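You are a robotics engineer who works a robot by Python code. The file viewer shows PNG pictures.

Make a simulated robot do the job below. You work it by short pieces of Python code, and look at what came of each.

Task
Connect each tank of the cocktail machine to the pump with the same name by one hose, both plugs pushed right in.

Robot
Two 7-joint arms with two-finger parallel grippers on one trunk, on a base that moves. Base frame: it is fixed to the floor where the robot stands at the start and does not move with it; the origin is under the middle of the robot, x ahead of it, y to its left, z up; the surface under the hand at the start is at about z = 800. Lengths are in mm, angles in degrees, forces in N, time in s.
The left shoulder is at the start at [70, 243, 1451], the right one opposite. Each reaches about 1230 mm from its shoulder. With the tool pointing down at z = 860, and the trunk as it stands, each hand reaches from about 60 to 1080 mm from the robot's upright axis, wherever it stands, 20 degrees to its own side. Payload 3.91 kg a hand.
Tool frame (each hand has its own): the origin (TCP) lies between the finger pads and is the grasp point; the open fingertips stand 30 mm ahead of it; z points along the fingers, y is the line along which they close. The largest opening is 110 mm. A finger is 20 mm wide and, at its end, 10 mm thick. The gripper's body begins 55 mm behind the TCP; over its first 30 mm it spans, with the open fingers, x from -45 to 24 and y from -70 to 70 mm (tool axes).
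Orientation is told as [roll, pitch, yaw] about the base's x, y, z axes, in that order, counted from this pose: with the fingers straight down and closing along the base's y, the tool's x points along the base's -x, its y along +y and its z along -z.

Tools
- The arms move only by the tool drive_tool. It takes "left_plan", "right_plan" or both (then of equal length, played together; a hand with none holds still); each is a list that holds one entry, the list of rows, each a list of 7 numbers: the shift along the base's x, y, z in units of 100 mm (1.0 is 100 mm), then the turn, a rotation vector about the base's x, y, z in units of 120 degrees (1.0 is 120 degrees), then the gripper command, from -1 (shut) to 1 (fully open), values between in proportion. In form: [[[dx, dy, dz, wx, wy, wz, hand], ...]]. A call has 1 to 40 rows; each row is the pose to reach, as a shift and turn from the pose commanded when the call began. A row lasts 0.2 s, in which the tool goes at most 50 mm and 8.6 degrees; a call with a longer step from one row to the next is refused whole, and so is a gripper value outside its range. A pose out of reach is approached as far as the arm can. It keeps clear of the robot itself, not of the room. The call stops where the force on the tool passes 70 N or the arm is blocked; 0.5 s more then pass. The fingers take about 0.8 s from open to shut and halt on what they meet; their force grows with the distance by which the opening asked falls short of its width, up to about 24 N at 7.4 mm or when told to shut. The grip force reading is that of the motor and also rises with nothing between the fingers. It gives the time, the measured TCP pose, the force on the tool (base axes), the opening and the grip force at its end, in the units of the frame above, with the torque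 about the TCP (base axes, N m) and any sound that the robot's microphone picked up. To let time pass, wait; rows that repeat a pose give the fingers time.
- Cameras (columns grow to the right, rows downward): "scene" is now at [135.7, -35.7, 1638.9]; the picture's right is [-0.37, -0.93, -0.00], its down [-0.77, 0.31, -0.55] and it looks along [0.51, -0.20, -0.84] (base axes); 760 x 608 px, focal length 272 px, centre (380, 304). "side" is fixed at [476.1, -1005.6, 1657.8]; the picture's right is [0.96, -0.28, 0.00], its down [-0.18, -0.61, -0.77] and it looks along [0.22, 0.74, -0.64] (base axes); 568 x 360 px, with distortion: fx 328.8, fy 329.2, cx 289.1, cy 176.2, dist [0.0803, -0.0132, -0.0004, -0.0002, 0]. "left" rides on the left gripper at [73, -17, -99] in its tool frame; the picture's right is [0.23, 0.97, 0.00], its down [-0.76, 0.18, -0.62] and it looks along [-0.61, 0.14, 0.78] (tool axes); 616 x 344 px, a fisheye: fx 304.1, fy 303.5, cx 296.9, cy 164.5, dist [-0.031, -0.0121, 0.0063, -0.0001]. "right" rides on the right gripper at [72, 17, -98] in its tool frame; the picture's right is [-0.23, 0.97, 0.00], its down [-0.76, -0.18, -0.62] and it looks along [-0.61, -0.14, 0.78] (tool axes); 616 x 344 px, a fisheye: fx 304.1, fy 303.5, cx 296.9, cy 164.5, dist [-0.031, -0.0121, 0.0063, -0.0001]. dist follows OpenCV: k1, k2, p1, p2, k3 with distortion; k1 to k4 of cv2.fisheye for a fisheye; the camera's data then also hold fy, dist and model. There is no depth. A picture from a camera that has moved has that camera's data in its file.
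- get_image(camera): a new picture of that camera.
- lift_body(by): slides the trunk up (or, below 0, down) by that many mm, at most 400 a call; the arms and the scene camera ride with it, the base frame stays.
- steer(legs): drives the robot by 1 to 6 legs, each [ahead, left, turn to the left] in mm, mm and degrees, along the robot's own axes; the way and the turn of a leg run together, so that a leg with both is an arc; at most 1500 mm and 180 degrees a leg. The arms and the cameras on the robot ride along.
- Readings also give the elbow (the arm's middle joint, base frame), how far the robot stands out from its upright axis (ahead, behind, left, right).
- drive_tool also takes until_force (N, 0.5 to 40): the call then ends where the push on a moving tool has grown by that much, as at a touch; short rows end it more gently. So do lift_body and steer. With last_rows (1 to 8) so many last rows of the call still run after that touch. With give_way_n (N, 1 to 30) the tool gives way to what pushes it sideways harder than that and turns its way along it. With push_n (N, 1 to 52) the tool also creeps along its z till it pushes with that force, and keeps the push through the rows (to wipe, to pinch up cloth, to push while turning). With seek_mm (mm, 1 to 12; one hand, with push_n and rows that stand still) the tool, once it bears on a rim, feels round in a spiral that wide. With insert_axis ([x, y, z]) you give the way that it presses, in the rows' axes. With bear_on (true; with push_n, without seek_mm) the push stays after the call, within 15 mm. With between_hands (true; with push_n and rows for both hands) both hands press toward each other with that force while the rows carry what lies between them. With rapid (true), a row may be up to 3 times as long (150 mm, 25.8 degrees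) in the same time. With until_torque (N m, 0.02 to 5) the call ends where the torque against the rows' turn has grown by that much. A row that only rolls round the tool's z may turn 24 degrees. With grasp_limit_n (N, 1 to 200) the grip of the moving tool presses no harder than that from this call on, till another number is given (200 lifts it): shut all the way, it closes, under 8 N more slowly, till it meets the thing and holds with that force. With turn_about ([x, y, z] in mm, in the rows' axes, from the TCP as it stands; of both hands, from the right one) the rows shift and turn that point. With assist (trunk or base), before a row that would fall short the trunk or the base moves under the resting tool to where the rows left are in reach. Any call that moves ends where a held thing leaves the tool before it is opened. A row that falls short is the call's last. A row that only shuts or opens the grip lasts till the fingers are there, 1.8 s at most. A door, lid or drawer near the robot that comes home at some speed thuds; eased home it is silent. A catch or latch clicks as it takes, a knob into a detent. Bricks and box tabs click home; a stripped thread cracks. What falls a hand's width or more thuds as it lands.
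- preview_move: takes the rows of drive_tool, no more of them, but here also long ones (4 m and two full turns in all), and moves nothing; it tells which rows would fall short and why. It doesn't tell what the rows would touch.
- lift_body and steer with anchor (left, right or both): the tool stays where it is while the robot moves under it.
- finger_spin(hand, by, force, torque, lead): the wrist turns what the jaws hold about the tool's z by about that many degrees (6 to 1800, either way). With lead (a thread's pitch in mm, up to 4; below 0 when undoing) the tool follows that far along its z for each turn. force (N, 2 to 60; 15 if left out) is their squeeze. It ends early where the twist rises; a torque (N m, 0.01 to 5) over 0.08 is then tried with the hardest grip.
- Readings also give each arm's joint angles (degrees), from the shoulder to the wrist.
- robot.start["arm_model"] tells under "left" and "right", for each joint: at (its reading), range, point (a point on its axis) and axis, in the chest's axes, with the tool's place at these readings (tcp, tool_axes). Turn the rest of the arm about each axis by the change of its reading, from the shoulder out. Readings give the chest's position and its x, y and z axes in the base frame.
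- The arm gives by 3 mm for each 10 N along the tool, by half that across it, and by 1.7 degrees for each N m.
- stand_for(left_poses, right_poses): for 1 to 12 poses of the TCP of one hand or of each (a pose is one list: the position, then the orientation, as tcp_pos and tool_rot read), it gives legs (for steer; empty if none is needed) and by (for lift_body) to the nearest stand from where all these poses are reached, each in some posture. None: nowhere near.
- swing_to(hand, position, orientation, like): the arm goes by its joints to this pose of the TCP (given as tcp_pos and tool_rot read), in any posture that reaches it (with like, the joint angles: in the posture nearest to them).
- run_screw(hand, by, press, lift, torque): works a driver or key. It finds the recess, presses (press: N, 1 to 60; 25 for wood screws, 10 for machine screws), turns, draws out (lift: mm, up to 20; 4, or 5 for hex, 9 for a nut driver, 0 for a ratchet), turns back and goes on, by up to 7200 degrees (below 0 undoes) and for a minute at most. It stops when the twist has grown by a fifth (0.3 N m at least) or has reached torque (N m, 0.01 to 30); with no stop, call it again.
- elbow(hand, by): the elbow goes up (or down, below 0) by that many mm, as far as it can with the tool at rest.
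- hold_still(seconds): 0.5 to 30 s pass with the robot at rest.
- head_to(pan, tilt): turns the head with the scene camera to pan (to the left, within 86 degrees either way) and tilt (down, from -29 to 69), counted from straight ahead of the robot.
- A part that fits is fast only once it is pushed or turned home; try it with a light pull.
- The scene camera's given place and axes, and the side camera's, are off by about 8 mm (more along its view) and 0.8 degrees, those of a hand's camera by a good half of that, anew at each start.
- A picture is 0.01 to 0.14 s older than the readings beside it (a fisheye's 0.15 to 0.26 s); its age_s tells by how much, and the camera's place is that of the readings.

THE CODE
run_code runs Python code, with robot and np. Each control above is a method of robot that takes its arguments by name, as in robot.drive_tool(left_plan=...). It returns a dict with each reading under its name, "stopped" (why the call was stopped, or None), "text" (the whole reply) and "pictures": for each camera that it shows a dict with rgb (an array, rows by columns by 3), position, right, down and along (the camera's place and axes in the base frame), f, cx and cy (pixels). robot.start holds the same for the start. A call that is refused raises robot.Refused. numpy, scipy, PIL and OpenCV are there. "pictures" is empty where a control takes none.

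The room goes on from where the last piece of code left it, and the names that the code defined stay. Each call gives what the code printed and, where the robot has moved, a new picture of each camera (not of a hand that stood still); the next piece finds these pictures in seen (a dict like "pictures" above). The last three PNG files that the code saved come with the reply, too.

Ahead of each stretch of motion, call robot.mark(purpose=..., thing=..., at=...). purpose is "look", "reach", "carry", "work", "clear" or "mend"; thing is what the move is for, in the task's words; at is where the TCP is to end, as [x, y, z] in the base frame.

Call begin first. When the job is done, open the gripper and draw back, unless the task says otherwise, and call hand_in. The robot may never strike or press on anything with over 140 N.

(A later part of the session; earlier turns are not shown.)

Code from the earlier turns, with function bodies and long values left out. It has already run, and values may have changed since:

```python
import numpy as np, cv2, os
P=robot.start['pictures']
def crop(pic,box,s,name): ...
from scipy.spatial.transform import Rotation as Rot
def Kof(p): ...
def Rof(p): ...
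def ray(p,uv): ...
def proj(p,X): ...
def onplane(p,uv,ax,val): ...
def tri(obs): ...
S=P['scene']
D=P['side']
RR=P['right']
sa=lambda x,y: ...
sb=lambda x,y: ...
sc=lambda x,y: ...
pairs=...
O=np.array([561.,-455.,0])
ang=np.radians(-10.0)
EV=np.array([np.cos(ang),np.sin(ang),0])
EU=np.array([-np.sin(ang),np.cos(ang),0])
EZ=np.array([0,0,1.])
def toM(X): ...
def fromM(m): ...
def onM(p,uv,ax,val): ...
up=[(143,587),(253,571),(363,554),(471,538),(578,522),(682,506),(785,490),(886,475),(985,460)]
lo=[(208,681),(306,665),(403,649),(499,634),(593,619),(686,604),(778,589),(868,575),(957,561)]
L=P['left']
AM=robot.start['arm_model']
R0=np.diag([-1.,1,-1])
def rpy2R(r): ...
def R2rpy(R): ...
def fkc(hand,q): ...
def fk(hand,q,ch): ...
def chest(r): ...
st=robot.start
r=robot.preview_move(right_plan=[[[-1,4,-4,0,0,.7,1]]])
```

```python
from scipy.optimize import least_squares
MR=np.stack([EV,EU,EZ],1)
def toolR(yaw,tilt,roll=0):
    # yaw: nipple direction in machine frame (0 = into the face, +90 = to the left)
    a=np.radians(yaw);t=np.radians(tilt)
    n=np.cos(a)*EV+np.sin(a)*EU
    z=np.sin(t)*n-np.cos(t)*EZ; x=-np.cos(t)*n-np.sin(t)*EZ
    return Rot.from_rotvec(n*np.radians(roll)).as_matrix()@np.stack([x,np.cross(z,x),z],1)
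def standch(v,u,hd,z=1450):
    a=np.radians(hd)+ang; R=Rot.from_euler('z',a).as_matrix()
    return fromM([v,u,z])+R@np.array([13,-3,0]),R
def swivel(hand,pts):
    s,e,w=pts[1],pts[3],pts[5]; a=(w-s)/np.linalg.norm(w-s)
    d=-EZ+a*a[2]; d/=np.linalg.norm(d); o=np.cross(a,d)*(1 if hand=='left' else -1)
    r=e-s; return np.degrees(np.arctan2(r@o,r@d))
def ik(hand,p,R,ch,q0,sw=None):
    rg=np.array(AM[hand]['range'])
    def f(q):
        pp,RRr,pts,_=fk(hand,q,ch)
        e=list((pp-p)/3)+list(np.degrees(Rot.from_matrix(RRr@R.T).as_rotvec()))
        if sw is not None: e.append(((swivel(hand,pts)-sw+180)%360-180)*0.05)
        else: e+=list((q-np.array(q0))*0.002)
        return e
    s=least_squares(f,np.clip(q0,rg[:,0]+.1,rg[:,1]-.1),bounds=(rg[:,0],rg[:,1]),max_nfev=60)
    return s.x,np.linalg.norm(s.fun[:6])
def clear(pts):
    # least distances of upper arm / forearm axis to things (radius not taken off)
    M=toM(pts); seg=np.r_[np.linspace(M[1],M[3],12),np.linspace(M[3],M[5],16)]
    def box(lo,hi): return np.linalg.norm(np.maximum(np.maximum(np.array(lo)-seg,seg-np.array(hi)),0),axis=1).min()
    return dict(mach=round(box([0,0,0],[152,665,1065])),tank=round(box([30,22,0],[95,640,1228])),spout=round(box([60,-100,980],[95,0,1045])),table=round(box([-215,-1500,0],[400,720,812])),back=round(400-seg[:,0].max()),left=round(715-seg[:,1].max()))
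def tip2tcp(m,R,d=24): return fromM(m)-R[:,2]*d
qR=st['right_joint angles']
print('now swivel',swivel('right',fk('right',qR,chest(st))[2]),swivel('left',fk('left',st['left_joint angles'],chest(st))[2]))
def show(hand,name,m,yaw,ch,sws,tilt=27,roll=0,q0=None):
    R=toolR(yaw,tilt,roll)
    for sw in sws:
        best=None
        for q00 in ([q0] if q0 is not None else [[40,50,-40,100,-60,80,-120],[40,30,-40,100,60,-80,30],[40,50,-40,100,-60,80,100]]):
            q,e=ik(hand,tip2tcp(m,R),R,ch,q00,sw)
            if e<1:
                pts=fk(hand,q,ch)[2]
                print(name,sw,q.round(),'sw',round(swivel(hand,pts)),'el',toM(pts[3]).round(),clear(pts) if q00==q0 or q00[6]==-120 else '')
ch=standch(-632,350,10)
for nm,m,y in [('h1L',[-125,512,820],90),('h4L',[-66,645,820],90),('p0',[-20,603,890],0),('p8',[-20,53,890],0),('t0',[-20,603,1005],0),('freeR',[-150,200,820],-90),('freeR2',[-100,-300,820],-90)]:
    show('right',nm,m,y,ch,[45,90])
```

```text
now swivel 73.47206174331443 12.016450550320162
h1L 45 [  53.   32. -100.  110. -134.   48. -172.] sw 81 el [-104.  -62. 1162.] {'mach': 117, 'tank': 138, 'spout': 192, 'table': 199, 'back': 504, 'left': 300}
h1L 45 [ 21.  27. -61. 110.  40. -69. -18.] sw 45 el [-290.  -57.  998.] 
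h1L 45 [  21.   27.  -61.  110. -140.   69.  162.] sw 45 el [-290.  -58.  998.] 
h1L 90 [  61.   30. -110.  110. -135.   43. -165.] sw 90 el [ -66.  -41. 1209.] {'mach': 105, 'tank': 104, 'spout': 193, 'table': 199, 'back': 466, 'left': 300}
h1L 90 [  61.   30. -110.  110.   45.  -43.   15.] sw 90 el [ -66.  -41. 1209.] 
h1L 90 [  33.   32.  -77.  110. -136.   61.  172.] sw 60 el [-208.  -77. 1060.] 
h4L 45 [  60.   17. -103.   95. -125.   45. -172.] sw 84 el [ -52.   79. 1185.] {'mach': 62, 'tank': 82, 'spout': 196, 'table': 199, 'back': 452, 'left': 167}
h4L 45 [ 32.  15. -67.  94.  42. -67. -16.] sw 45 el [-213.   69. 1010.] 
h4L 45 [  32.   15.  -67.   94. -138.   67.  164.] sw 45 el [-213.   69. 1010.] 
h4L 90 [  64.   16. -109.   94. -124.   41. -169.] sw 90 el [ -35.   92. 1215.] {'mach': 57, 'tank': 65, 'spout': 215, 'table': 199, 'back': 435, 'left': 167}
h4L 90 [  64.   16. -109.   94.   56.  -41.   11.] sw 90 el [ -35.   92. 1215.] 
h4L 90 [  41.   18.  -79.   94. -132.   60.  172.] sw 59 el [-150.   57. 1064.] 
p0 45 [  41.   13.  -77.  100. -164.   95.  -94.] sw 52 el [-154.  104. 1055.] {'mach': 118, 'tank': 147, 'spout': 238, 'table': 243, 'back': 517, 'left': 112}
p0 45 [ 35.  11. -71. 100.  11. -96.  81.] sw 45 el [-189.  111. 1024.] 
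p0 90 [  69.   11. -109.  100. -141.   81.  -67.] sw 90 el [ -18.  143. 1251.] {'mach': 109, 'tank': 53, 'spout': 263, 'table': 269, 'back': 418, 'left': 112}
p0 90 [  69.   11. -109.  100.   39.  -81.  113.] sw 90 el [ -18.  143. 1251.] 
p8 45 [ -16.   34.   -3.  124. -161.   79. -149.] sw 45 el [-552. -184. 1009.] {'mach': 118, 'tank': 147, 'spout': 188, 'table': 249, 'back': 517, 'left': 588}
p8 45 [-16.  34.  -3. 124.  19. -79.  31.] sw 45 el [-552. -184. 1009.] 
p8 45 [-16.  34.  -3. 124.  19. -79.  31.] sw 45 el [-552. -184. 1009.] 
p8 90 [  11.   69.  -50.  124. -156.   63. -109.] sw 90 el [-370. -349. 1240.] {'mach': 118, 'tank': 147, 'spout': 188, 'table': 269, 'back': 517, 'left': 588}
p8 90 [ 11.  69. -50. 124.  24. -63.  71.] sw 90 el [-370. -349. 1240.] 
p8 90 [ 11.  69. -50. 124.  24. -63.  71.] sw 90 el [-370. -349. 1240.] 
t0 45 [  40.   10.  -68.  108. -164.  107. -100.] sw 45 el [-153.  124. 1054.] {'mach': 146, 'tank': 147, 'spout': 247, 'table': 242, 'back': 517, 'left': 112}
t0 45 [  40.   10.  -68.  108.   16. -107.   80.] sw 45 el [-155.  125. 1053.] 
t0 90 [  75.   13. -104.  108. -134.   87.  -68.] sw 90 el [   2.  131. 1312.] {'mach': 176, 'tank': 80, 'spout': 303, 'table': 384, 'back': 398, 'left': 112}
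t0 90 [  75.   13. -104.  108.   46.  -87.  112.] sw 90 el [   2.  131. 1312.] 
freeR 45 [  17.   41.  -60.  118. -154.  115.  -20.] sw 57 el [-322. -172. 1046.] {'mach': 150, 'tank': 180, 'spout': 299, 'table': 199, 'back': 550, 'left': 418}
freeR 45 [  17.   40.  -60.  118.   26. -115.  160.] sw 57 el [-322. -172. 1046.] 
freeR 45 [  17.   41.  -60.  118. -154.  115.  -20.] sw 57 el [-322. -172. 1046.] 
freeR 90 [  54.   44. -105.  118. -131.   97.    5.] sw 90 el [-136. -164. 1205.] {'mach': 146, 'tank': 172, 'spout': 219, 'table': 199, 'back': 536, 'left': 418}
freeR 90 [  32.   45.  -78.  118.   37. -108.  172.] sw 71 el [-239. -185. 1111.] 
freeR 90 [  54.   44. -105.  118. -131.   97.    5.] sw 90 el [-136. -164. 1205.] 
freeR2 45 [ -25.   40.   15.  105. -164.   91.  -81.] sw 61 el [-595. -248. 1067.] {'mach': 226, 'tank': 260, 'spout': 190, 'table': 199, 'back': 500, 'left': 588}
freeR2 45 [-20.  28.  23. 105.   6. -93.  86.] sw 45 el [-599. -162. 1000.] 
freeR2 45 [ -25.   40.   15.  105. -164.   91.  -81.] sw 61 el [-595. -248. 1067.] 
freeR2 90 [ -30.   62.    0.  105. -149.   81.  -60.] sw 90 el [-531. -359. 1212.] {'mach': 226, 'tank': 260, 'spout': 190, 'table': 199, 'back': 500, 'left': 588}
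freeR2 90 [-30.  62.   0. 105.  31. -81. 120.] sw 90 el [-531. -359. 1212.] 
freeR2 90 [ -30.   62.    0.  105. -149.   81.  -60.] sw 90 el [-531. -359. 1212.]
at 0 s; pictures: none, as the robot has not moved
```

```python
q0=[40,50,-60,100,-130,80,-90]
for stand in [(-690,260,10),(-690,330,10),(-750,260,10)]:
    ch=standch(*stand); print(stand,'shoulder',toM(fk('right',qR,ch)[2][1]))
    for nm,m,y in [('h1L',[-125,512,820],85),('h3L',[-58,365,820],88),('p0',[-20,603,890],0),('t0',[-20,603,1005],0),('freeR',[-150,250,820],-90),('b1',[198,-348,820],-90)]:
        show('right',nm,m,y,ch,[75,95],q0=q0)
for stand in [(-560,260,10,1490),(-560,150,10,1490)]:
    ch=standch(*stand); print(stand,'shoulder',toM(fk('right',qR,ch)[2][1]))
    for nm,m,y in [('b4',[307,167,820],-90),('b5',[325,114,820],-90),('b2',[228,8,820],-90),('p4',[-20,332,890],0),('p8',[-20,53,890],0),('t8',[-20,53,1005],0),('freeR',[-170,-20,820],-90)]:
        show('right',nm,m,y,ch,[90,115,140],q0=q0)
```

```text
199, 'back': 533, 'left': 300}
h3L 75 [  87.   21. -140.   95. -106.   12. -172.] sw 130 el [-105.  -42. 1401.] {'mach': 65, 'tank': 95, 'spout': 235, 'table': 199, 'back': 465, 'left': 447}
h3L 95 [  88.   20. -142.   94. -105.   11. -172.] sw 132 el [-104.  -34. 1408.] {'mach': 64, 'tank': 94, 'spout': 238, 'table': 199, 'back': 464, 'left': 447}
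p0 75 [  60.    4.  -93.   78. -145.   80.  -88.] sw 75 el [-174.  117. 1186.] {'mach': 118, 'tank': 147, 'spout': 297, 'table': 269, 'back': 517, 'left': 112}
p0 95 [  72.    2. -109.   78. -133.   71.  -78.] sw 95 el [-137.  144. 1279.] {'mach': 118, 'tank': 147, 'spout': 338, 'table': 269, 'back': 517, 'left': 112}
t0 75 [  66.    6.  -89.   86. -140.   88.  -88.] sw 75 el [-147.  105. 1235.] {'mach': 176, 'tank': 147, 'spout': 300, 'table': 384, 'back': 517, 'left': 112}
t0 95 [  79.    4. -105.   86. -128.   77.  -78.] sw 95 el [-116.  124. 1343.] {'mach': 176, 'tank': 147, 'spout': 367, 'table': 384, 'back': 516, 'left': 112}
freeR 75 [  49.   29.  -89.  100. -131.  105.   -6.] sw 75 el [-231. -130. 1137.] {'mach': 150, 'tank': 180, 'spout': 269, 'table': 199, 'back': 550, 'left': 368}
freeR 95 [  66.   27. -110.  100. -118.   92.    3.] sw 95 el [-159.  -98. 1239.] {'mach': 150, 'tank': 180, 'spout': 251, 'table': 199, 'back': 550, 'left': 368}
b1 75 [  45.   44.  -53.   45. -142.   76.  -77.] sw 75 el [-272. -258. 1184.] {'mach': 252, 'tank': 274, 'spout': 152, 'table': 199, 'back': 202, 'left': 678}
b1 95 [  55.   47.  -78.   45. -125.   70.  -71.] sw 95 el [-249. -271. 1235.] {'mach': 253, 'tank': 277, 'spout': 156, 'table': 199, 'back': 202, 'left': 678}
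(-560, 260, 10, 1490) shoulder [-449.3   36.6 1492.3]
b4 90 [  60.   24.  -94.   63. -124.   87.  -32.] sw 90 el [  17.  -74. 1239.] {'mach': 54, 'tank': 6, 'spout': 126, 'table': 199, 'back': 93, 'left': 451}
b4 115 [  73.   21. -120.   63. -104.   74.  -27.] sw 115 el [  61.  -37. 1326.] {'mach': 89, 'tank': 35, 'spout': 187, 'table': 199, 'back': 93, 'left': 451}
b4 140 [  82.   12. -145.   63.  -83.   61.  -26.] sw 140 el [  84.   36. 1396.] {'mach': 107, 'tank': 75, 'spout': 240, 'table': 199, 'back': 93, 'left': 451}
b5 90 [  59.   27.  -91.   62. -125.   85.  -36.] sw 90 el [   9. -103. 1239.] {'mach': 58, 'tank': 28, 'spout': 113, 'table': 199, 'back': 75, 'left': 504}
b5 115 [  72.   24. -119.   62. -105.   73.  -30.] sw 115 el [  55.  -70. 1325.] {'mach': 97, 'tank': 39, 'spout': 170, 'table': 199, 'back': 75, 'left': 504}
b5 140 [  82.   16. -144.   62.  -84.   60.  -29.] sw 140 el [  83.    0. 1395.] {'mach': 118, 'tank': 79, 'spout': 218, 'table': 199, 'back': 75, 'left': 504}
b2 90 [  52.   42.  -86.   82. -131.   88.  -32.] sw 90 el [ -58. -238. 1236.] {'mach': 6, 'tank': 49, 'spout': 56, 'table': 199, 'back': 172, 'left': 610}
b2 115 [  72.   39. -119.   82. -114.   73.  -23.] sw 115 el [  15. -201. 1344.] {'mach': 36, 'tank': 62, 'spout': 97, 'table': 199, 'back': 172, 'left': 610}
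b2 140 [  86.   28. -146.   82.  -98.   57.  -17.] sw 140 el [  68. -113. 1432.] {'mach': 53, 'tank': 59, 'spout': 128, 'table': 199, 'back': 172, 'left': 610}
p4 90 [  63.   29. -114.  117. -155.   82.  -64.] sw 90 el [  18. -115. 1262.] {'mach': 103, 'tank': 51, 'spout': 183, 'table': 269, 'back': 382, 'left': 383}
p4 115 [  81.   17. -135.  117. -147.   71.  -44.] sw 115 el [  82.   -4. 1393.] {'mach': 107, 'tank': 45, 'spout': 263, 'table': 269, 'back': 318, 'left': 383}
p4 140 [  91.    6. -147.  117. -145.   63.  -30.] sw 132 el [  89.   96. 1471.] {'mach': 111, 'tank': 62, 'spout': 320, 'table': 269, 'back': 311, 'left': 383}
t8 90 [  35.   69.  -76.  138. -158.   76.  -93.] sw 90 el [-224. -422. 1312.] {'mach': 176, 'tank': 147, 'spout': 239, 'table': 384, 'back': 517, 'left': 662}
t8 115 [  88.   62. -136.  138. -158.   67.  -70.] sw 115 el [ -94. -372. 1460.] {'mach': 176, 'tank': 146, 'spout': 239, 'table': 384, 'back': 494, 'left': 662}
t8 140 [  97.   56. -147.  138. -159.   64.  -62.] sw 123 el [ -57. -337. 1503.] {'mach': 176, 'tank': 141, 'spout': 239, 'table': 384, 'back': 457, 'left': 662}
freeR 90 [  27.   59.  -87.  124. -149.   96.   -4.] sw 90 el [-227. -375. 1218.] {'mach': 170, 'tank': 200, 'spout': 238, 'table': 199, 'back': 570, 'left': 638}
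freeR 115 [  63.   52. -130.  124. -139.   83.   14.] sw 115 el [ -75. -311. 1312.] {'mach': 149, 'tank': 181, 'spout': 209, 'table': 199, 'back': 475, 'left': 638}
freeR 140 [  75.   42. -147.  124. -135.   73.   24.] sw 130 el [  -0. -237. 1361.] {'mach': 131, 'tank': 150, 'spout': 192, 'table': 199, 'back': 400, 'left': 638}
(-560, 150, 10, 1490) shoulder [-449.3  -73.4 1492.3]
b4 90 [  62.   14.  -97.   55. -120.   87.  -30.] sw 90 el [  30.  -84. 1240.] {'mach': 58, 'tank': 16, 'spout': 126, 'table': 199, 'back': 93, 'left': 451}
b4 115 [  72.   10. -122.   55.  -99.   76.  -26.] sw 115 el [  62.  -49. 1315.] {'mach': 87, 'tank': 32, 'spout': 179, 'table': 199, 'back': 93, 'left': 451}
b4 140 [  80.    3. -145.   55.  -76.   64.  -27.] sw 140 el [  73.   15. 1376.] {'mach': 102, 'tank': 62, 'spout': 225, 'table': 199, 'back': 93, 'left': 451}
b5 90 [  61.   18.  -95.   55. -122.   86.  -33.] sw 90 el [  28. -120. 1240.] {'mach': 63, 'tank': 45, 'spout': 116, 'table': 199, 'back': 75, 'left': 504}
b5 115 [  72.   14. -121.   55. -100.   75.  -29.] sw 115 el [  63.  -87. 1316.] {'mach': 96, 'tank': 48, 'spout': 166, 'table': 199, 'back': 75, 'left': 504}
b5 140 [  81.    7. -145.   55.  -78.   63.  -29.] sw 140 el [  78.  -22. 1378.] {'mach': 113, 'tank': 71, 'spout': 206, 'table': 199, 'back': 75, 'left': 504}
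b2 90 [  57.   34.  -93.   79. -127.   89.  -25.] sw 90 el [ -13. -270. 1237.] {'mach': 13, 'tank': 67, 'spout': 67, 'table': 199, 'back': 172, 'left': 610}
b2 115 [  74.   29. -122.   79. -109.   74.  -18.] sw 115 el [  49. -225. 1342.] {'mach': 42, 'tank': 78, 'spout': 102, 'table': 199, 'back': 172, 'left': 610}
b2 140 [  86.   18. -147.   79.  -91.   58.  -15.] sw 140 el [  86. -133. 1427.] {'mach': 56, 'tank': 72, 'spout': 129, 'table': 199, 'back': 172, 'left': 610}
p4 90 [  66.   16. -115.  109. -148.   83.  -60.] sw 90 el [  42. -105. 1266.] {'mach': 99, 'tank': 32, 'spout': 179, 'table': 269, 'back': 358, 'left': 383}
p4 115 [  82.    5. -133.  109. -139.   70.  -43.] sw 115 el [  80.    0. 1399.] {'mach': 108, 'tank': 48, 'spout': 267, 'table': 269, 'back': 320, 'left': 383}
p4 140 [  94.   -9. -147.  109. -133.   57.  -28.] sw 138 el [  57.  119. 1499.] {'mach': 114, 'tank': 80, 'spout': 336, 'table': 269, 'back': 343, 'left': 383}
p8 90 [  53.   50. -106.  125. -164.   76.  -76.] sw 92 el [ -90. -411. 1267.] {'mach': 118, 'tank': 145, 'spout': 183, 'table': 269, 'back': 490, 'left': 662}
p8 115 [  78.   40. -135.  125. -161.   70.  -55.] sw 115 el [  17. -326. 1379.] {'mach': 114, 'tank': 128, 'spout': 176, 'table': 269, 'back': 383, 'left': 662}
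p8 140 [  86.   32. -147.  125. -160.   66.  -42.] sw 128 el [  58. -254. 1435.] {'mach': 113, 'tank': 112, 'spout': 175, 'table': 269, 'back': 342, 'left': 662}
t8 90 [  60.   54. -101.  136. -155.   83.  -78.] sw 90 el [ -84. -432. 1314.] {'mach': 176, 'tank': 145, 'spout': 237, 'table': 384, 'back': 484, 'left': 662}
t8 115 [  89.   43. -136.  136. -152.   73.  -57.] sw 115 el [  18. -347. 1465.] {'mach': 176, 'tank': 131, 'spout': 239, 'table': 384, 'back': 382, 'left': 662}
t8 140 [  98.   34. -147.  136. -153.   67.  -45.] sw 128 el [  52. -276. 1533.] {'mach': 176, 'tank': 124, 'spout': 239, 'table': 384, 'back': 348, 'left': 662}
freeR 90 [  50.   44. -111.  121. -138.   95.   13.] sw 90 el [ -86. -370. 1220.] {'mach': 153, 'tank': 186, 'spout': 203, 'table': 199, 'back': 486, 'left': 638}
freeR 115 [  71.   32. -139.  121. -128.   78.   28.] sw 115 el [  29. -261. 1321.] {'mach': 120, 'tank': 145, 'spout': 175, 'table': 199, 'back': 371, 'left': 638}
freeR 140 [  77.   26. -147.  121. -125.   71.   33.] sw 125 el [  59. -203. 1356.] {'mach': 113, 'tank': 120, 'spout': 173, 'table': 199, 'back': 341, 'left': 638}
at 0 s; pictures: none, as the robot has not moved
```

```python
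def brief(hand,m,yaw,ch,sw,q0,tilt=27,roll=0):
    R=toolR(yaw,tilt,roll); rg0=AM[hand]['range']
    AM[hand]['range']=rg0[:4]+[[-260,260],[-150,150],[-260,260]]
    q,e=ik(hand,tip2tcp(m,R),R,ch,q0,sw); AM[hand]['range']=rg0
    c=clear(fk(hand,q,ch)[2])
    return '%s e%.0f m%d t%d L%d'%(q.round().astype(int).tolist(),e,c['mach'],c['tank'],c['left'])
for stand in [(-632,350,10),(-690,200,10),(-632,100,25)]:
    ch=standch(*stand); print(stand)
    for nm,m,y in [('h1L',[-125,512,820],84),('h3L',[-58,365,820],88),('p0',[-20,603,890],0),('fR',[-150,250,820],-90),('fR2',[-100,0,820],-90)]:
        print(' ',nm,*[ 'sw%d %s |'%(sw,brief('right',m,y,ch,sw,[40,30,-70,100,-140,70,-120 if y>0 else -40])) for sw in (50,90)])
```

```text
(-632, 350, 10)
  h1L sw50 [25, 29, -67, 111, -142, 66, -187] e0 m135 t165 L300 | sw90 [61, 30, -110, 111, -140, 44, -155] e0 m110 t105 L300 |
  h3L sw50 [12, 36, -45, 111, -132, 70, -212] e0 m61 t91 L447 | sw90 [52, 47, -97, 111, -124, 42, -187] e0 m61 t91 L447 |
  p0 sw50 [39, 12, -75, 100, -166, 95, -96] e0 m118 t147 L112 | sw90 [69, 11, -109, 100, -141, 81, -67] e0 m109 t53 L112 |
  fR sw50 [17, 35, -60, 116, -156, 118, -20] e0 m150 t180 L368 | sw90 [57, 38, -109, 116, -127, 96, 9] e0 m132 t144 L368 |
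  fR2 sw50 [-10, 38, -17, 117, -170, 109, -56] e0 m100 t130 L588 | sw90 [24, 63, -67, 117, -143, 95, -23] e0 m100 t130 L588 |
(-690, 200, 10)
  h1L sw50 [36, 15, -73, 94, -139, 64, -184] e0 m135 t165 L300 | sw90 [64, 14, -110, 94, -129, 42, -158] e0 m121 t128 L300 |
  h3L sw50 [29, 25, -60, 98, -131, 67, -204] e0 m61 t91 L447 | sw90 [61, 30, -103, 98, -119, 41, -182] e0 m61 t91 L447 |
  p0 sw50 [46, -3, -76, 77, -163, 89, -97] e0 m118 t147 L112 | sw90 [69, -4, -107, 77, -135, 76, -75] e0 m118 t132 L112 |
  fR sw50 [31, 21, -70, 101, -149, 119, -13] e0 m150 t180 L368 | sw90 [63, 21, -110, 101, -117, 95, 9] e0 m133 t144 L368 |
  fR2 sw50 [12, 36, -41, 109, -162, 114, -40] e0 m100 t130 L618 | sw90 [51, 48, -94, 109, -132, 96, -11] e0 m100 t130 L618 |
(-632, 100, 25)
  h1L sw50 [34, 18, -71, 97, -146, 65, -170] e0 m133 t163 L300 | sw90 [64, 19, -109, 97, -138, 46, -141] e0 m77 t27 L300 |
  h3L sw50 [23, 30, -56, 104, -140, 66, -189] e0 m61 t91 L447 | sw90 [59, 36, -102, 104, -134, 43, -160] e0 m40 t54 L447 |
  p0 sw50 [46, 1, -72, 77, -163, 94, -89] e0 m118 t147 L112 | sw90 [69, 2, -105, 77, -134, 80, -67] e0 m110 t56 L112 |
  fR sw50 [29, 25, -69, 105, -142, 119, 3] e0 m149 t179 L368 | sw90 [62, 25, -110, 105, -113, 93, 24] e0 m80 t48 L368 |
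  fR2 sw50 [1, 39, -36, 118, -159, 118, -23] e0 m100 t130 L618 | sw90 [44, 54, -92, 118, -130, 97, 7] e0 m94 t125 L618 |
at 0 s; pictures: none, as the robot has not moved
```

```python
for stand in [(-720,120,12),(-700,60,15)]:
    ch=standch(*stand); print(stand,toM(fk('right',qR,ch)[2][1]))
    for nm,m,y in [('h1L',[-125,512,820],84),('h3L',[-58,365,820],88),('p0',[-20,603,890],0),('t0',[-20,603,1005],0),('fR',[-150,250,820],-100),('b1',[198,-348,820],-90)]:
        print(' ',nm,*[ 'sw%d %s |'%(sw,brief('right',m,y,ch,sw,[40,30,-70,100,-140,70,-120 if y>0 else -40],tilt=25)) for sw in (70,90,110)])
ch=standch(-720,120,10)
qL=np.array(st['left_joint angles'])
for q in [qL,[20,0,-15,135,10,-105,20],[-40,4,-5,136,0,-65,-8]]:
    p,R,pts,_=fk('left',q,ch); print(toM(p),R2rpy(R),toM(pts[3]),toM(pts[5]),clear(pts))
qP=np.array([-40,4,-5,136,0,-65,-8])
for s in np.linspace(0,1,9):
    p,R,pts,_=fk('left',qL+(qP-qL)*s,ch); print(round(s,2),toM(p+R[:,2]*30),toM(pts[3]),clear(pts))
```

```text
(-720, 120, 12) [-601.6  -99.4 1452.3]
  h1L sw70 [52, 10, -91, 83, -129, 55, -173] e0 m134 t164 L293 | sw90 [65, 8, -108, 83, -121, 43, -163] e0 m130 t149 L293 | sw110 [77, 2, -125, 83, -115, 31, -152] e0 m126 t133 L293 |
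  h3L sw70 [48, 24, -83, 90, -123, 56, -191] e0 m61 t91 L440 | sw90 [63, 23, -103, 90, -115, 43, -182] e0 m61 t91 L440 | sw110 [76, 18, -123, 90, -109, 29, -172] e0 m61 t91 L440 |
  p0 sw70 [59, -10, -90, 61, -144, 79, -90] e0 m112 t140 L112 | sw90 [69, -11, -106, 61, -129, 72, -82] e0 m112 t140 L112 | sw110 [78, -15, -121, 61, -114, 63, -76] e0 m112 t140 L112 |
  t0 sw70 [65, -7, -86, 70, -141, 88, -90] e0 m174 t140 L112 | sw90 [76, -8, -101, 70, -125, 79, -82] e0 m174 t140 L112 | sw110 [86, -12, -116, 70, -111, 69, -76] e0 m174 t140 L112 |
  fR sw70 [50, 18, -89, 92, -124, 105, 9] e0 m134 t164 L376 | sw90 [64, 16, -108, 92, -110, 92, 16] e0 m128 t150 L376 | sw110 [77, 10, -125, 92, -97, 77, 19] e0 m123 t123 L376 |
  b1 sw70 [37, 44, -46, 63, -145, 86, -66] e0 m262 t298 L814 | sw90 [50, 49, -73, 63, -129, 79, -58] e0 m262 t298 L814 | sw110 [66, 50, -102, 63, -114, 69, -52] e0 m262 t298 L814 |
(-700, 60, 15) [-570.3 -152.9 1452.3]
  h1L sw70 [53, 6, -91, 80, -130, 54, -170] e0 m134 t164 L293 | sw90 [65, 4, -108, 80, -121, 43, -159] e0 m123 t130 L293 | sw110 [76, -1, -124, 80, -115, 32, -149] e0 m122 t121 L293 |
  h3L sw70 [49, 21, -84, 89, -125, 55, -185] e0 m61 t91 L440 | sw90 [64, 20, -104, 89, -118, 43, -175] e0 m61 t91 L440 | sw110 [77, 15, -123, 89, -112, 30, -165] e0 m59 t83 L440 |
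  p0 sw70 [60, -14, -90, 55, -143, 78, -89] e0 m112 t140 L112 | sw90 [69, -15, -106, 55, -128, 72, -82] e0 m112 t140 L112 | sw110 [77, -18, -121, 55, -112, 64, -77] e0 m112 t140 L112 |
  t0 sw70 [65, -11, -86, 64, -140, 88, -89] e0 m174 t140 L112 | sw90 [76, -12, -101, 64, -124, 79, -81] e0 m174 t140 L112 | sw110 [86, -15, -116, 64, -109, 70, -76] e0 m174 t140 L112 |
  fR sw70 [51, 15, -90, 90, -122, 105, 13] e0 m134 t164 L376 | sw90 [65, 13, -108, 90, -107, 91, 19] e0 m118 t128 L376 | sw110 [77, 7, -125, 90, -94, 77, 22] e0 m117 t105 L376 |
  b1 sw70 [33, 46, -44, 71, -145, 90, -60] e0 m262 t298 L868 | sw90 [47, 52, -71, 71, -130, 82, -51] e0 m262 t298 L868 | sw110 [65, 53, -103, 71, -115, 72, -44] e0 m262 t298 L868 |
[ 131.1  313.3 1341.2] [ -8.2 -28.6   2.1] [-265.7  419.4 1120.4] [  37.5  320.9 1506.4] {'mach': 243, 'tank': 166, 'spout': 489, 'table': 313, 'back': 362, 'left': 296}
[ -89.1  314.9 1267.6] [-21.  -45.9   5.5] [-471.9  401.3  956.2] [-230.   346.3 1391.1] {'mach': 360, 'tank': 307, 'spout': 556, 'table': 295, 'back': 630, 'left': 314}
[-411.2  388.5  866.3] [  4.4 -31.1 -15.5] [-1009.2   351.6  1010.1] [-509.9  383.2 1028.6] {'mach': 510, 'tank': 540, 'spout': 687, 'table': 366, 'back': 910, 'left': 332}
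0.0 [ 145.9  312.1 1315.1] [-265.7  419.4 1120.4] {'mach': 243, 'tank': 166, 'spout': 489, 'table': 313, 'back': 362, 'left': 296}
0.12 [ 117.5  321.8 1209.2] [-336.5  414.5 1044.3] {'mach': 228, 'tank': 135, 'spout': 465, 'table': 262, 'back': 392, 'left': 301}
0.25 [  72.7  331.6 1112.5] [-420.5  407.4  983.1] {'mach': 206, 'tank': 100, 'spout': 444, 'table': 263, 'back': 438, 'left': 308}
0.38 [  13.5  341.5 1027.7] [-514.5  398.6  939.1] {'mach': 180, 'tank': 129, 'spout': 432, 'table': 272, 'back': 499, 'left': 316}
0.5 [-57.5 351.6 957. ] [-615.2  388.7  914. ] {'mach': 189, 'tank': 201, 'spout': 449, 'table': 275, 'back': 571, 'left': 326}
0.62 [-137.4  361.6  902. ] [-718.8  378.4  908.7] {'mach': 253, 'tank': 282, 'spout': 492, 'table': 272, 'back': 652, 'left': 337}
0.75 [-222.8  371.5  864.1] [-821.5  368.3  923.5] {'mach': 338, 'tank': 368, 'spout': 551, 'table': 269, 'back': 738, 'left': 334}
0.88 [-310.1  380.8  843.8] [-919.5  359.2  957.7] {'mach': 425, 'tank': 455, 'spout': 618, 'table': 304, 'back': 825, 'left': 332}
1.0 [-395.6  389.3  840.7] [-1009.2   351.6  1010.1] {'mach': 510, 'tank': 540, 'spout': 687, 'table': 366, 'back': 910, 'left': 332}
at 0 s; pictures: none, as the robot has not moved
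```

```python
from scipy.interpolate import PchipInterpolator
from scipy.spatial.transform import Slerp
last=dict(st); LOG=[]
def upd(r):
    for k,v in r.items():
        if k!='pictures': last[k]=v
    return r
def pose(h): return np.array(last[h+'_tcp_pos'],float),rpy2R(last[h+'_tool_rot'])
def rep(h,r=None):
    p,R=pose(h); q=last[h+'_joint angles']; pts=fk(h,q,chest(last))[2]
    print(h,'t',last['t'],'stop',last['stopped'],'G',toM(p+R[:,2]*27),'rpy',last[h+'_tool_rot'],'F',(np.array(last[h+'_contact_force'])@MR),'w',last[h+'_grip_width'],last[h+'_grasp_force'])
    print('   q',q,'sw',round(swivel(h,pts)),'elbow',toM(last[h+'_elbow']).round(),clear(pts))
    if r is not None:
        ex={k:v for k,v in r.items() if k not in st and k!='pictures'}
        if ex: print('   ',ex)
d=fromM([-690,110,0])-fromM([-632,351,0]); print(d)
robot.mark(purpose='reach',thing='hoses in front of the cocktail machine',at=(np.array(st['left_tcp_pos'])+d).tolist())
r=upd(robot.steer(legs=[[float(d[0]),float(d[1]),0]]))
print(r['text']); rep('left'); rep('right')
```

```text
[ -99.  -227.3    0. ]
t: 2.8
left_tcp_pos: [779.9, -193.2, 1326.8]
left_tool_rot: [-7.6, -27.7, 2.1]
left_contact_force: [-0.7, -0.4, 0.7]
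left_wrist_torque: [-0.01, 0.01, 0.01]
left_grip_width: 109.9
left_grasp_force: 0.0
left_joint angles: [48.2, -1.8, -17.9, 98.6, 12.2, -115.5, 24.8]
left_elbow: [390.8, -13.3, 1116.5]
right_tcp_pos: [514.7, -709.2, 1339.5]
right_tool_rot: [0.2, 0.2, 0.4]
right_contact_force: [-0.1, -0.4, -1.0]
right_wrist_torque: [0.02, 0.0, -0.02]
right_grip_width: 109.9
right_grasp_force: 0.1
right_joint angles: [54.5, 74.9, -39.1, 120.0, -89.9, 108.3, -138.9]
right_elbow: [122.1, -987.4, 1378.4]
trunk travel left (down, up): [-896.0, 44.0]
robot x, y, heading: [-101.1, -229.6, 0.6]
stands out: [906.0, 270.0, 306.0, 859.0]
chest position: [-87.6, -237.2, 1449.7]
chest axes: [[0.9999, 0.0054, -0.0085], [-0.0054, 1.0, 0.0049], [0.0085, -0.0049, 1.0]]
head pan, tilt: [-21.9, 56.1]
left t 2.8 stop None G [ 183.   295.  1303.1] rpy [-7.6, -27.7, 2.1] F [-0.6 -0.5  0.7] w 109.9 0.0
   q [48.2, -1.8, -17.9, 98.6, 12.2, -115.5, 24.8] sw 12 elbow [-244.  405. 1116.] {'mach': 220, 'tank': 141, 'spout': 465, 'table': 306, 'back': 333, 'left': 310}
right t 2.8 stop None G [  -1.6 -258.3 1312.5] rpy [0.2, 0.2, 0.4] F [-0.  -0.4 -1. ] w 109.9 0.1
   q [54.5, 74.9, -39.1, 120.0, -89.9, 108.3, -138.9] sw 74 elbow [-340. -601. 1378.] {'mach': 536, 'tank': 417, 'spout': 521, 'table': 580, 'back': 415, 'left': 835}
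at 3 s; pictures: scene, right, left, side
```

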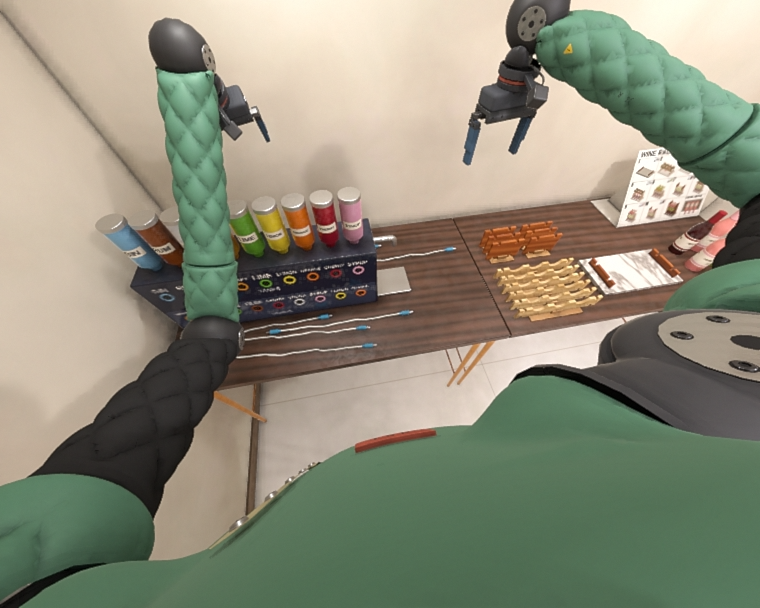

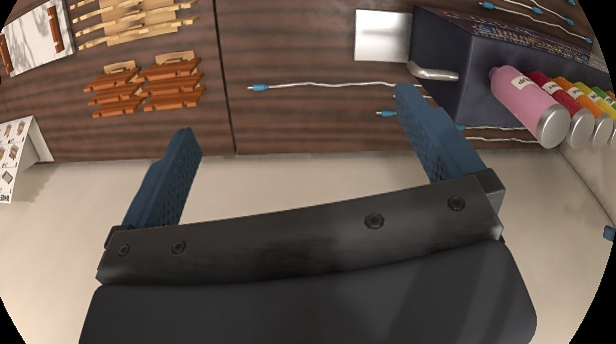

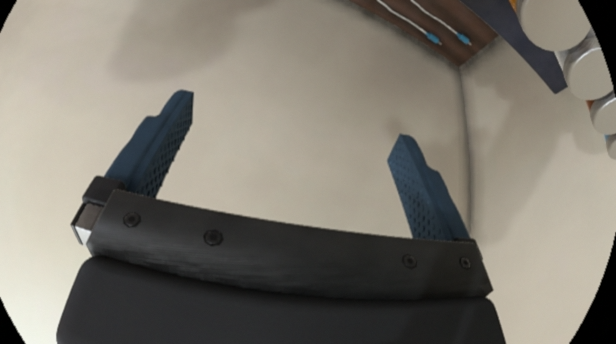

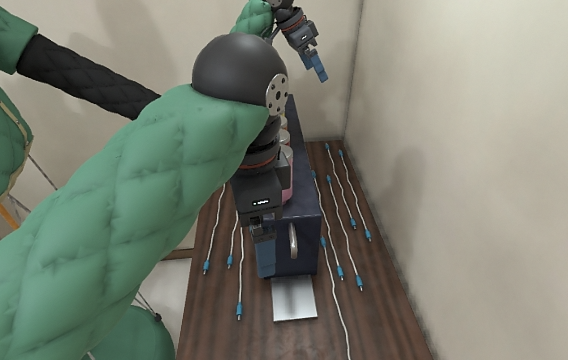

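```python
DG=27.
def Gof(h): p,R=pose(h); return toM(p+R[:,2]*DG)
def mkpath(h,wps,vmax=42,wmax=7.5,ease=3,hold=0):
    """wps: list of (G in machine frame, R, opening or None). Returns list of (G base, R, w)."""
    p,R=pose(h); Gs=[p+R[:,2]*DG]; Rs=[R]; ws=[CMDW[h]]
    for g,Rr,w in wps:
        Gs.append(fromM(g) if g is not None else Gs[-1]); Rs.append(Rr if Rr is not None else Rs[-1]); ws.append(w if w is not None else ws[-1])
    c=[0]
    for i in range(1,len(Gs)):
        c.append(c[-1]+max(np.linalg.norm(Gs[i]-Gs[i-1])/vmax,np.degrees(Rot.from_matrix(Rs[i]@Rs[i-1].T).magnitude())/wmax,0.02))
    c=np.array(c); Rm=Rs[len(Rs)//2]
    rv=np.array([Rot.from_matrix(x@Rm.T).as_rotvec() for x in Rs])
    if len(c)==2:
        fG=lambda s:np.array([np.interp(s,c,np.array(Gs)[:,k]) for k in range(3)]).T; fR=lambda s:np.array([np.interp(s,c,rv[:,k]) for k in range(3)]).T
    else:
        GM=toM(np.array(Gs)); f0=PchipInterpolator(c,GM); fG=lambda s:fromM(f0(s)); fR=PchipInterpolator(c,rv)
    s=np.linspace(0,c[-1],600); G=fG(s); RR_=Rot.from_rotvec(fR(s))*Rot.from_matrix(Rm)
    T=G-RR_.as_matrix()[:,:,2]*DG
    dc=np.maximum(np.linalg.norm(np.diff(T,axis=0),axis=1)/vmax,np.degrees((RR_[1:]*RR_[:-1].inv()).magnitude())/wmax)+1e-9
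    C=np.r_[0,np.cumsum(dc)]
    n=max(2,int(np.ceil(C[-1]+ease-1)))
    k=np.arange(n)+.5; vel=np.minimum(1,np.minimum(k,n-k)/max(ease-.5,.5))
    while vel.sum()<C[-1]:
        n+=1;k=np.arange(n)+.5; vel=np.minimum(1,np.minimum(k,n-k)/max(ease-.5,.5))
    tt=np.cumsum(vel)/vel.sum()*C[-1]; ss=np.interp(tt,C,s)
    G=fG(ss); Rk=(Rot.from_rotvec(fR(ss))*Rot.from_matrix(Rm)).as_matrix(); w=np.interp(ss,c,ws)
    out=[(G[i],Rk[i],w[i]) for i in range(n)]
    return out+[out[-1]]*hold
CMDW={'left':110.,'right':110.}
def rows_of(h,path):
    p,R=pose(h)
    return [[*((g-Rr[:,2]*DG-p)/100).tolist(),*(np.degrees(Rot.from_matrix(Rr@R.T).as_rotvec())/120).tolist(),float(np.clip(w/55-1,-1,1))] for g,Rr,w in path]
def sim(h,path,sw=None,every=3,ch=None):
    ch=ch or chest(last); q=np.array(last[h+'_joint angles'],float)
    p0,R0_,pts,_=fk(h,q,ch); off=pose(h)[0]-p0
    for i,(g,Rr,w) in enumerate(path):
        q,e=ik(h,g-Rr[:,2]*DG-off,Rr,ch,q,sw)
        if i%every==0 or i==len(path)-1:
            pts=fk(h,q,ch)[2]+off; c=clear(pts)
            print(i,toM(g).round(),q.round().astype(int).tolist(),'e%.1f'%e,'sw',round(swivel(h,pts)),'el',toM(pts[3]).round(),'m%d t%d sp%d tb%d b%d L%d'%(c['mach'],c['tank'],c['spout'],c['table'],c['back'],c['left']))
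PICS=[]
def keep(r,tag=''):
    for k,p in r.get('pictures',{}).items():
        PICS.append(dict(p,cam=k,tag=tag,t=r['t'],tcp=(pose(k) if k in('left','right') else None)))
def snap(cam,tag=''):
    r=robot.get_image(camera=cam); p=r['pictures'][cam]
    p=dict(p,cam=cam,tag=tag,t=last['t'],tcp=(pose(cam) if cam in('left','right') else None)); PICS.append(p); return p
def go(h,wps,purpose=None,thing=None,vmax=42,wmax=7.5,ease=3,hold=0,quiet=False,**kw):
    path=mkpath(h,wps,vmax,wmax,ease,hold); rows=rows_of(h,path)
    if purpose: robot.mark(purpose=purpose,thing=thing,at=(path[-1][0]-path[-1][1][:,2]*DG).round(1).tolist())
    r=upd(robot.drive_tool(**{h+'_plan':[rows]},**kw)); CMDW[h]=path[-1][2]
    if not quiet: rep(h,r)
    return r
w1=[([-40,320,1295],toolR(15,48),None),([-150,400,1090],toolR(30,36),60),([-128,480,900],toolR(84,30),40)]
path=mkpath('left',w1); print(len(path)); sim('left',path,every=2); print(); sim('left',path,sw=15,every=2)
print(robot.preview_move(left_plan=[rows_of('left',path)])['text'])
```

```text
22
0 [ 175.  295. 1303.] [49, 2, -21, 100, 16, -115, 29] e0.0 sw 17 el [-231.  432. 1113.] m212 t134 sp469 tb302 b331 L283
2 [ 113.  298. 1303.] [44, 6, -25, 112, 13, -115, 32] e0.0 sw 21 el [-266.  463. 1081.] m233 t171 sp484 tb274 b415 L252
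4 [  35.  306. 1300.] [42, 14, -32, 125, 12, -115, 40] e0.0 sw 31 el [-304.  535. 1071.] m276 t230 sp515 tb274 b513 L180
6 [ -43.  321. 1294.] [49, 30, -47, 136, 21, -115, 62] e0.0 sw 51 el [-324.  667. 1150.] m331 t294 sp548 tb355 b599 L48
8 [ -99.  346. 1241.] [47, 38, -53, 141, 24, -115, 73] e0.0 sw 57 el [-371.  718. 1160.] m371 t319 sp549 tb381 b642 L-3
10 [-132.  371. 1169.] [40, 42, -53, 142, 22, -113, 77] e0.0 sw 59 el [-433.  741. 1137.] m374 t310 sp535 tb392 b660 L-26
12 [-150.  399. 1094.] [33, 46, -54, 140, 19, -108, 82] e0.0 sw 60 el [-489.  756. 1121.] m331 t294 sp516 tb409 b661 L-41
14 [-149.  428. 1021.] [27, 46, -54, 133, 16, -108, 91] e0.0 sw 60 el [-520.  749. 1099.] m275 t269 sp485 tb374 b639 L-34
16 [-145.  450.  969.] [24, 43, -52, 127, 14, -110, 100] e0.0 sw 57 el [-531.  730. 1074.] m227 t239 sp458 tb330 b609 L-15
18 [-138.  467.  930.] [21, 40, -49, 121, 13, -113, 109] e0.0 sw 54 el [-534.  705. 1049.] m182 t204 sp437 tb292 b574 L10
20 [-129.  479.  903.] [21, 38, -48, 115, 15, -115, 117] e0.0 sw 53 el [-526.  690. 1039.] m146 t173 sp425 tb267 b543 L25
21 [-128.  480.  900.] [22, 38, -48, 115, 16, -115, 119] e0.0 sw 53 el [-521.  693. 1043.] m141 t169 sp424 tb265 b539 L22

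0 [ 175.  295. 1303.] [49, 2, -21, 100, 16, -115, 29] e0.0 sw 17 el [-231.  432. 1113.] m212 t134 sp469 tb302 b331 L283
2 [ 113.  298. 1303.] [44, 5, -25, 112, 13, -115, 31] e0.1 sw 21 el [-267.  460. 1080.] m233 t171 sp483 tb273 b415 L255
4 [  35.  306. 1300.] [41, 14, -31, 125, 11, -115, 39] e0.2 sw 30 el [-306.  526. 1066.] m275 t229 sp513 tb269 b513 L189
6 [ -43.  321. 1294.] [48, 30, -46, 136, 20, -115, 61] e0.3 sw 50 el [-326.  662. 1143.] m330 t294 sp548 tb349 b599 L53
8 [ -99.  346. 1241.] [46, 37, -51, 141, 23, -115, 72] e0.3 sw 56 el [-374.  714. 1152.] m371 t319 sp550 tb375 b643 L1
10 [-132.  371. 1169.] [31, 37, -44, 142, 15, -115, 67] e0.4 sw 49 el [-457.  696. 1074.] m371 t310 sp536 tb356 b661 L19
12 [-150.  399. 1094.] [5, 13, -20, 140, -10, -112, 36] e0.0 sw 15 el [-592.  473.  919.] m331 t294 sp515 tb347 b661 L242
14 [-149.  428. 1021.] [1, 13, -18, 133, -14, -108, 46] e0.0 sw 15 el [-630.  472.  915.] m275 t269 sp485 tb329 b639 L243
16 [-145.  450.  969.] [1, 13, -18, 127, -17, -109, 59] e0.0 sw 15 el [-634.  469.  915.] m227 t239 sp458 tb295 b609 L246
18 [-138.  467.  930.] [2, 12, -18, 121, -19, -111, 71] e0.0 sw 15 el [-621.  465.  915.] m182 t204 sp437 tb261 b574 L250
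20 [-129.  479.  903.] [4, 12, -17, 115, -19, -114, 81] e0.0 sw 15 el [-603.  463.  915.] m146 t173 sp425 tb235 b543 L252
21 [-128.  480.  900.] [4, 12, -17, 115, -19, -114, 82] e0.0 sw 15 el [-601.  463.  916.] m141 t169 sp424 tb232 b539 L252
every row is in reach
at 3 s; pictures: scene, side
```

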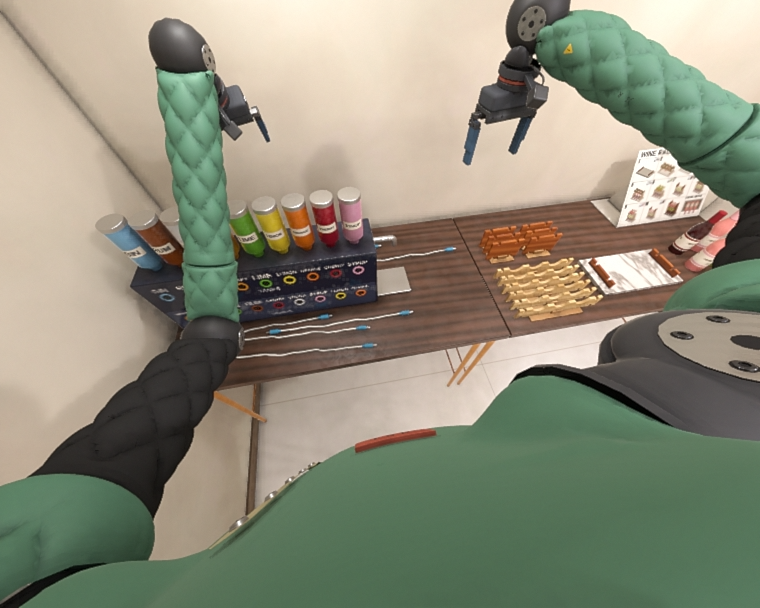

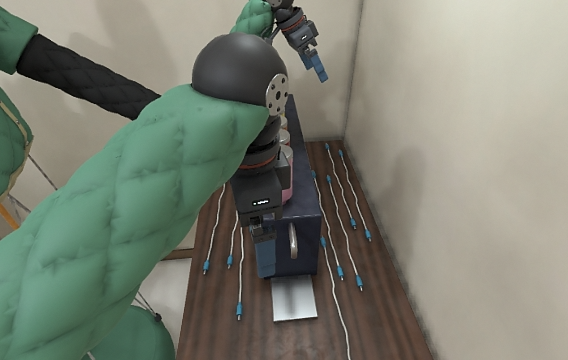

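```python
w1=[([60,305,1300],toolR(14,52),None),([-50,340,1235],toolR(15,66),90),([-120,430,1000],toolR(22,44),50)]
path=mkpath('left',w1); print(len(path)); sim('left',path,every=2); print()
path=mkpath('left',w1+[([-128,490,880],toolR(84,36),40),([-128,512,820],toolR(84,30),40)]); sim('left',path,every=2)
```

```text
16
0 [ 177.  295. 1303.] [48, 1, -20, 100, 14, -115, 28] e0.0 sw 16 el [-231.  422. 1111.] m210 t132 sp464 tb299 b330 L293
2 [ 129.  297. 1303.] [44, 4, -25, 111, 7, -112, 30] e0.0 sw 20 el [-267.  446. 1076.] m229 t164 sp469 tb269 b408 L269
4 [  56.  305. 1300.] [37, 9, -30, 125, -2, -108, 33] e0.0 sw 25 el [-322.  485. 1036.] m270 t220 sp484 tb248 b511 L230
6 [ -12.  323. 1271.] [28, 16, -33, 135, -10, -100, 36] e0.0 sw 28 el [-407.  529.  994.] m321 t269 sp498 tb265 b598 L186
8 [ -62.  349. 1217.] [18, 22, -33, 140, -15, -92, 40] e0.0 sw 30 el [-504.  570.  970.] m347 t293 sp503 tb326 b653 L145
10 [ -95.  377. 1148.] [9, 27, -32, 140, -16, -87, 44] e0.0 sw 31 el [-587.  596.  964.] m333 t310 sp509 tb364 b679 L119
12 [-114.  405. 1071.] [3, 29, -29, 138, -12, -86, 47] e0.0 sw 33 el [-642.  608.  966.] m311 t312 sp510 tb360 b682 L107
14 [-120.  427. 1008.] [1, 30, -27, 133, -6, -87, 48] e0.0 sw 34 el [-658.  611.  967.] m280 t294 sp505 tb334 b664 L104
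15 [-120.  430. 1000.] [1, 30, -26, 132, -4, -87, 48] e0.0 sw 34 el [-658.  611.  967.] m275 t290 sp504 tb330 b660 L104

0 [ 177.  295. 1303.] [48, 1, -20, 100, 14, -115, 28] e0.0 sw 16 el [-232.  422. 1111.] m210 t133 sp464 tb299 b331 L293
2 [ 128.  297. 1302.] [44, 4, -25, 111, 7, -112, 30] e0.0 sw 20 el [-268.  447. 1075.] m230 t165 sp469 tb268 b410 L268
4 [  53.  306. 1299.] [37, 10, -30, 125, -3, -108, 33] e0.0 sw 25 el [-325.  486. 1034.] m273 t223 sp485 tb248 b515 L229
6 [ -16.  324. 1268.] [27, 16, -33, 135, -10, -100, 36] e0.0 sw 28 el [-414.  532.  992.] m325 t271 sp498 tb268 b603 L183
8 [ -64.  351. 1210.] [17, 23, -33, 140, -14, -92, 40] e0.0 sw 30 el [-511.  572.  969.] m345 t293 sp503 tb330 b654 L143
10 [ -92.  380. 1134.] [10, 26, -31, 139, -12, -90, 43] e0.0 sw 31 el [-581.  593.  963.] m325 t299 sp505 tb358 b668 L122
12 [-111.  408. 1056.] [4, 29, -28, 136, -7, -89, 45] e0.0 sw 33 el [-632.  604.  964.] m298 t297 sp505 tb353 b667 L111
14 [-122.  438.  982.] [0, 28, -25, 131, -6, -88, 49] e0.0 sw 32 el [-666.  597.  960.] m266 t285 sp499 tb317 b655 L118
16 [-124.  451.  957.] [-1, 23, -24, 127, -14, -94, 57] e0.0 sw 26 el [-660.  552.  940.] m241 t265 sp471 tb292 b635 L163
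18 [-126.  459.  942.] [0, 18, -23, 124, -22, -101, 64] e0.0 sw 21 el [-645.  508.  925.] m212 t238 sp441 tb270 b608 L207
20 [-127.  468.  927.] [1, 13, -21, 119, -27, -107, 71] e0.0 sw 16 el [-626.  468.  915.] m179 t206 sp416 tb248 b576 L247
22 [-128.  486.  890.] [2, 9, -17, 113, -30, -110, 79] e0.0 sw 11 el [-613.  433.  909.] m143 t173 sp411 tb217 b543 L282
24 [-128.  509.  828.] [0, 8, -12, 108, -23, -103, 80] e0.0 sw 11 el [-628.  431.  908.] m140 t170 sp446 tb182 b540 L284
25 [-128.  512.  820.] [0, 8, -12, 107, -22, -102, 80] e0.0 sw 11 el [-629.  431.  908.] m139 t169 sp451 tb177 b539 L284
at 3 s; pictures: none, as the robot has not moved
```

```python
qL=np.array(last['left_joint angles']); ch=chest(last)
off=pose('left')[0]-fk('left',qL,ch)[0]; print(off)
q1=np.array([14,2,-12,139,0,-82,12.])
for s in np.linspace(0,1,9):
    p,R,pts,_=fk('left',qL+(q1-qL)*s,ch); p=p+off
    print(round(s,2),'tip',toM(p+R[:,2]*30).round(),'cam',toM(p+R@np.array([73,-17,-99])).round(),'el',toM(pts[3]).round(),R2rpy(R),clear(pts))
```

```text
[10.3 -6.  -6.8]
0.0 tip [ 185.  295. 1301.] cam [  62.  269. 1381.] el [-240.  405. 1117.] [ -7.8 -28.1   2.2] {'mach': 220, 'tank': 141, 'spout': 465, 'table': 306, 'back': 333, 'left': 310}
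0.12 tip [ 170.  300. 1286.] cam [  40.  276. 1355.] el [-267.  406. 1086.] [ -9.7 -33.    2.5] {'mach': 224, 'tank': 147, 'spout': 464, 'table': 279, 'back': 365, 'left': 309}
0.25 tip [ 152.  306. 1275.] cam [  16.  283. 1332.] el [-295.  405. 1057.] [-11.3 -38.1   3.1] {'mach': 232, 'tank': 157, 'spout': 467, 'table': 258, 'back': 398, 'left': 310}
0.38 tip [ 131.  313. 1267.] cam [ -10.  291. 1312.] el [-326.  405. 1030.] [-12.9 -43.2   3.9] {'mach': 243, 'tank': 171, 'spout': 474, 'table': 245, 'back': 434, 'left': 310}
0.5 tip [ 107.  321. 1263.] cam [ -37.  298. 1294.] el [-358.  404. 1006.] [-14.3 -48.3   4.9] {'mach': 259, 'tank': 189, 'spout': 484, 'table': 241, 'back': 472, 'left': 311}
0.62 tip [  79.  329. 1262.] cam [ -67.  306. 1279.] el [-392.  403.  984.] [-15.5 -53.5   6.1] {'mach': 278, 'tank': 211, 'spout': 497, 'table': 247, 'back': 512, 'left': 312}
0.75 tip [  49.  338. 1264.] cam [ -98.  314. 1268.] el [-428.  401.  965.] [-16.7 -58.7   7.5] {'mach': 302, 'tank': 237, 'spout': 514, 'table': 262, 'back': 553, 'left': 314}
0.88 tip [  15.  348. 1269.] cam [-131.  322. 1260.] el [-465.  400.  948.] [-17.7 -64.    9. ] {'mach': 329, 'tank': 265, 'spout': 533, 'table': 284, 'back': 596, 'left': 315}
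1.0 tip [ -21.  357. 1278.] cam [-166.  329. 1255.] el [-503.  398.  935.] [-18.6 -69.3  10.6] {'mach': 358, 'tank': 299, 'spout': 557, 'table': 310, 'back': 639, 'left': 317}
at 3 s; pictures: none, as the robot has not moved
```

```python
q1=np.array([16,2,-12,140,0,-80,24.])
mn=1e9
for s in np.linspace(0,1,9):
    p,R,pts,_=fk('left',qL+(q1-qL)*s,ch); p=p+off
    lows=[toM(p+R@np.array([10,y,30])) for y in(-65,65)]
    print(round(s,2),np.round(lows).tolist(),toM(p+R@np.array([90,-17,-99])).round())
print(p,R2rpy(R))
robot.mark(purpose='reach',thing='first hose, left plug',at=p.round(1).tolist())
r=upd(robot.swing_to(hand='left',position=p.tolist(),orientation=R2rpy(R).tolist(),like=q1.tolist())); rep('left',r)
```

```text
0.0 [[186.0, 229.0, 1304.0], [166.0, 357.0, 1288.0]] [  47.  266. 1373.]
0.12 [[172.0, 234.0, 1296.0], [153.0, 361.0, 1275.0]] [  27.  270. 1350.]
0.25 [[155.0, 240.0, 1291.0], [137.0, 366.0, 1266.0]] [   5.  275. 1330.]
0.38 [[135.0, 247.0, 1290.0], [118.0, 373.0, 1261.0]] [ -19.  281. 1312.]
0.5 [[112.0, 255.0, 1291.0], [96.0, 380.0, 1259.0]] [ -44.  286. 1298.]
0.62 [[85.0, 264.0, 1296.0], [70.0, 388.0, 1261.0]] [ -71.  292. 1286.]
0.75 [[55.0, 273.0, 1303.0], [40.0, 397.0, 1266.0]] [-101.  298. 1278.]
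0.88 [[21.0, 282.0, 1313.0], [8.0, 406.0, 1274.0]] [-132.  304. 1272.]
1.0 [[-16.0, 292.0, 1326.0], [-28.0, 415.0, 1286.0]] [-164.  310. 1270.]
[ 574.6  -95.6 1322.4] [-50.7 -66.5  43.8]
left t 5.5 stop stopped (left hand): the arm was blocked (forearm on something outside); the commanded pose is now the measured one G [ 120.4  299.9 1417. ] rpy [-19.0, -69.9, 23.5] F [ 0.1 -0.5  0.3] w 109.9 0.1
   q [63.1, 27.5, -54.2, 120.3, 7.1, -95.2, 66.7] sw 58 elbow [-262.  660. 1247.] {'mach': 320, 'tank': 253, 'spout': 540, 'table': 439, 'back': 493, 'left': 58}
    {'the left forearm leant on something, up to 67 N': '', 'stops so far': 1, 'stopped (left hand)': 'the arm was blocked (forearm on something outside); the commanded pose is now the measured one'}
at 6 s; pictures: scene, left, side
```

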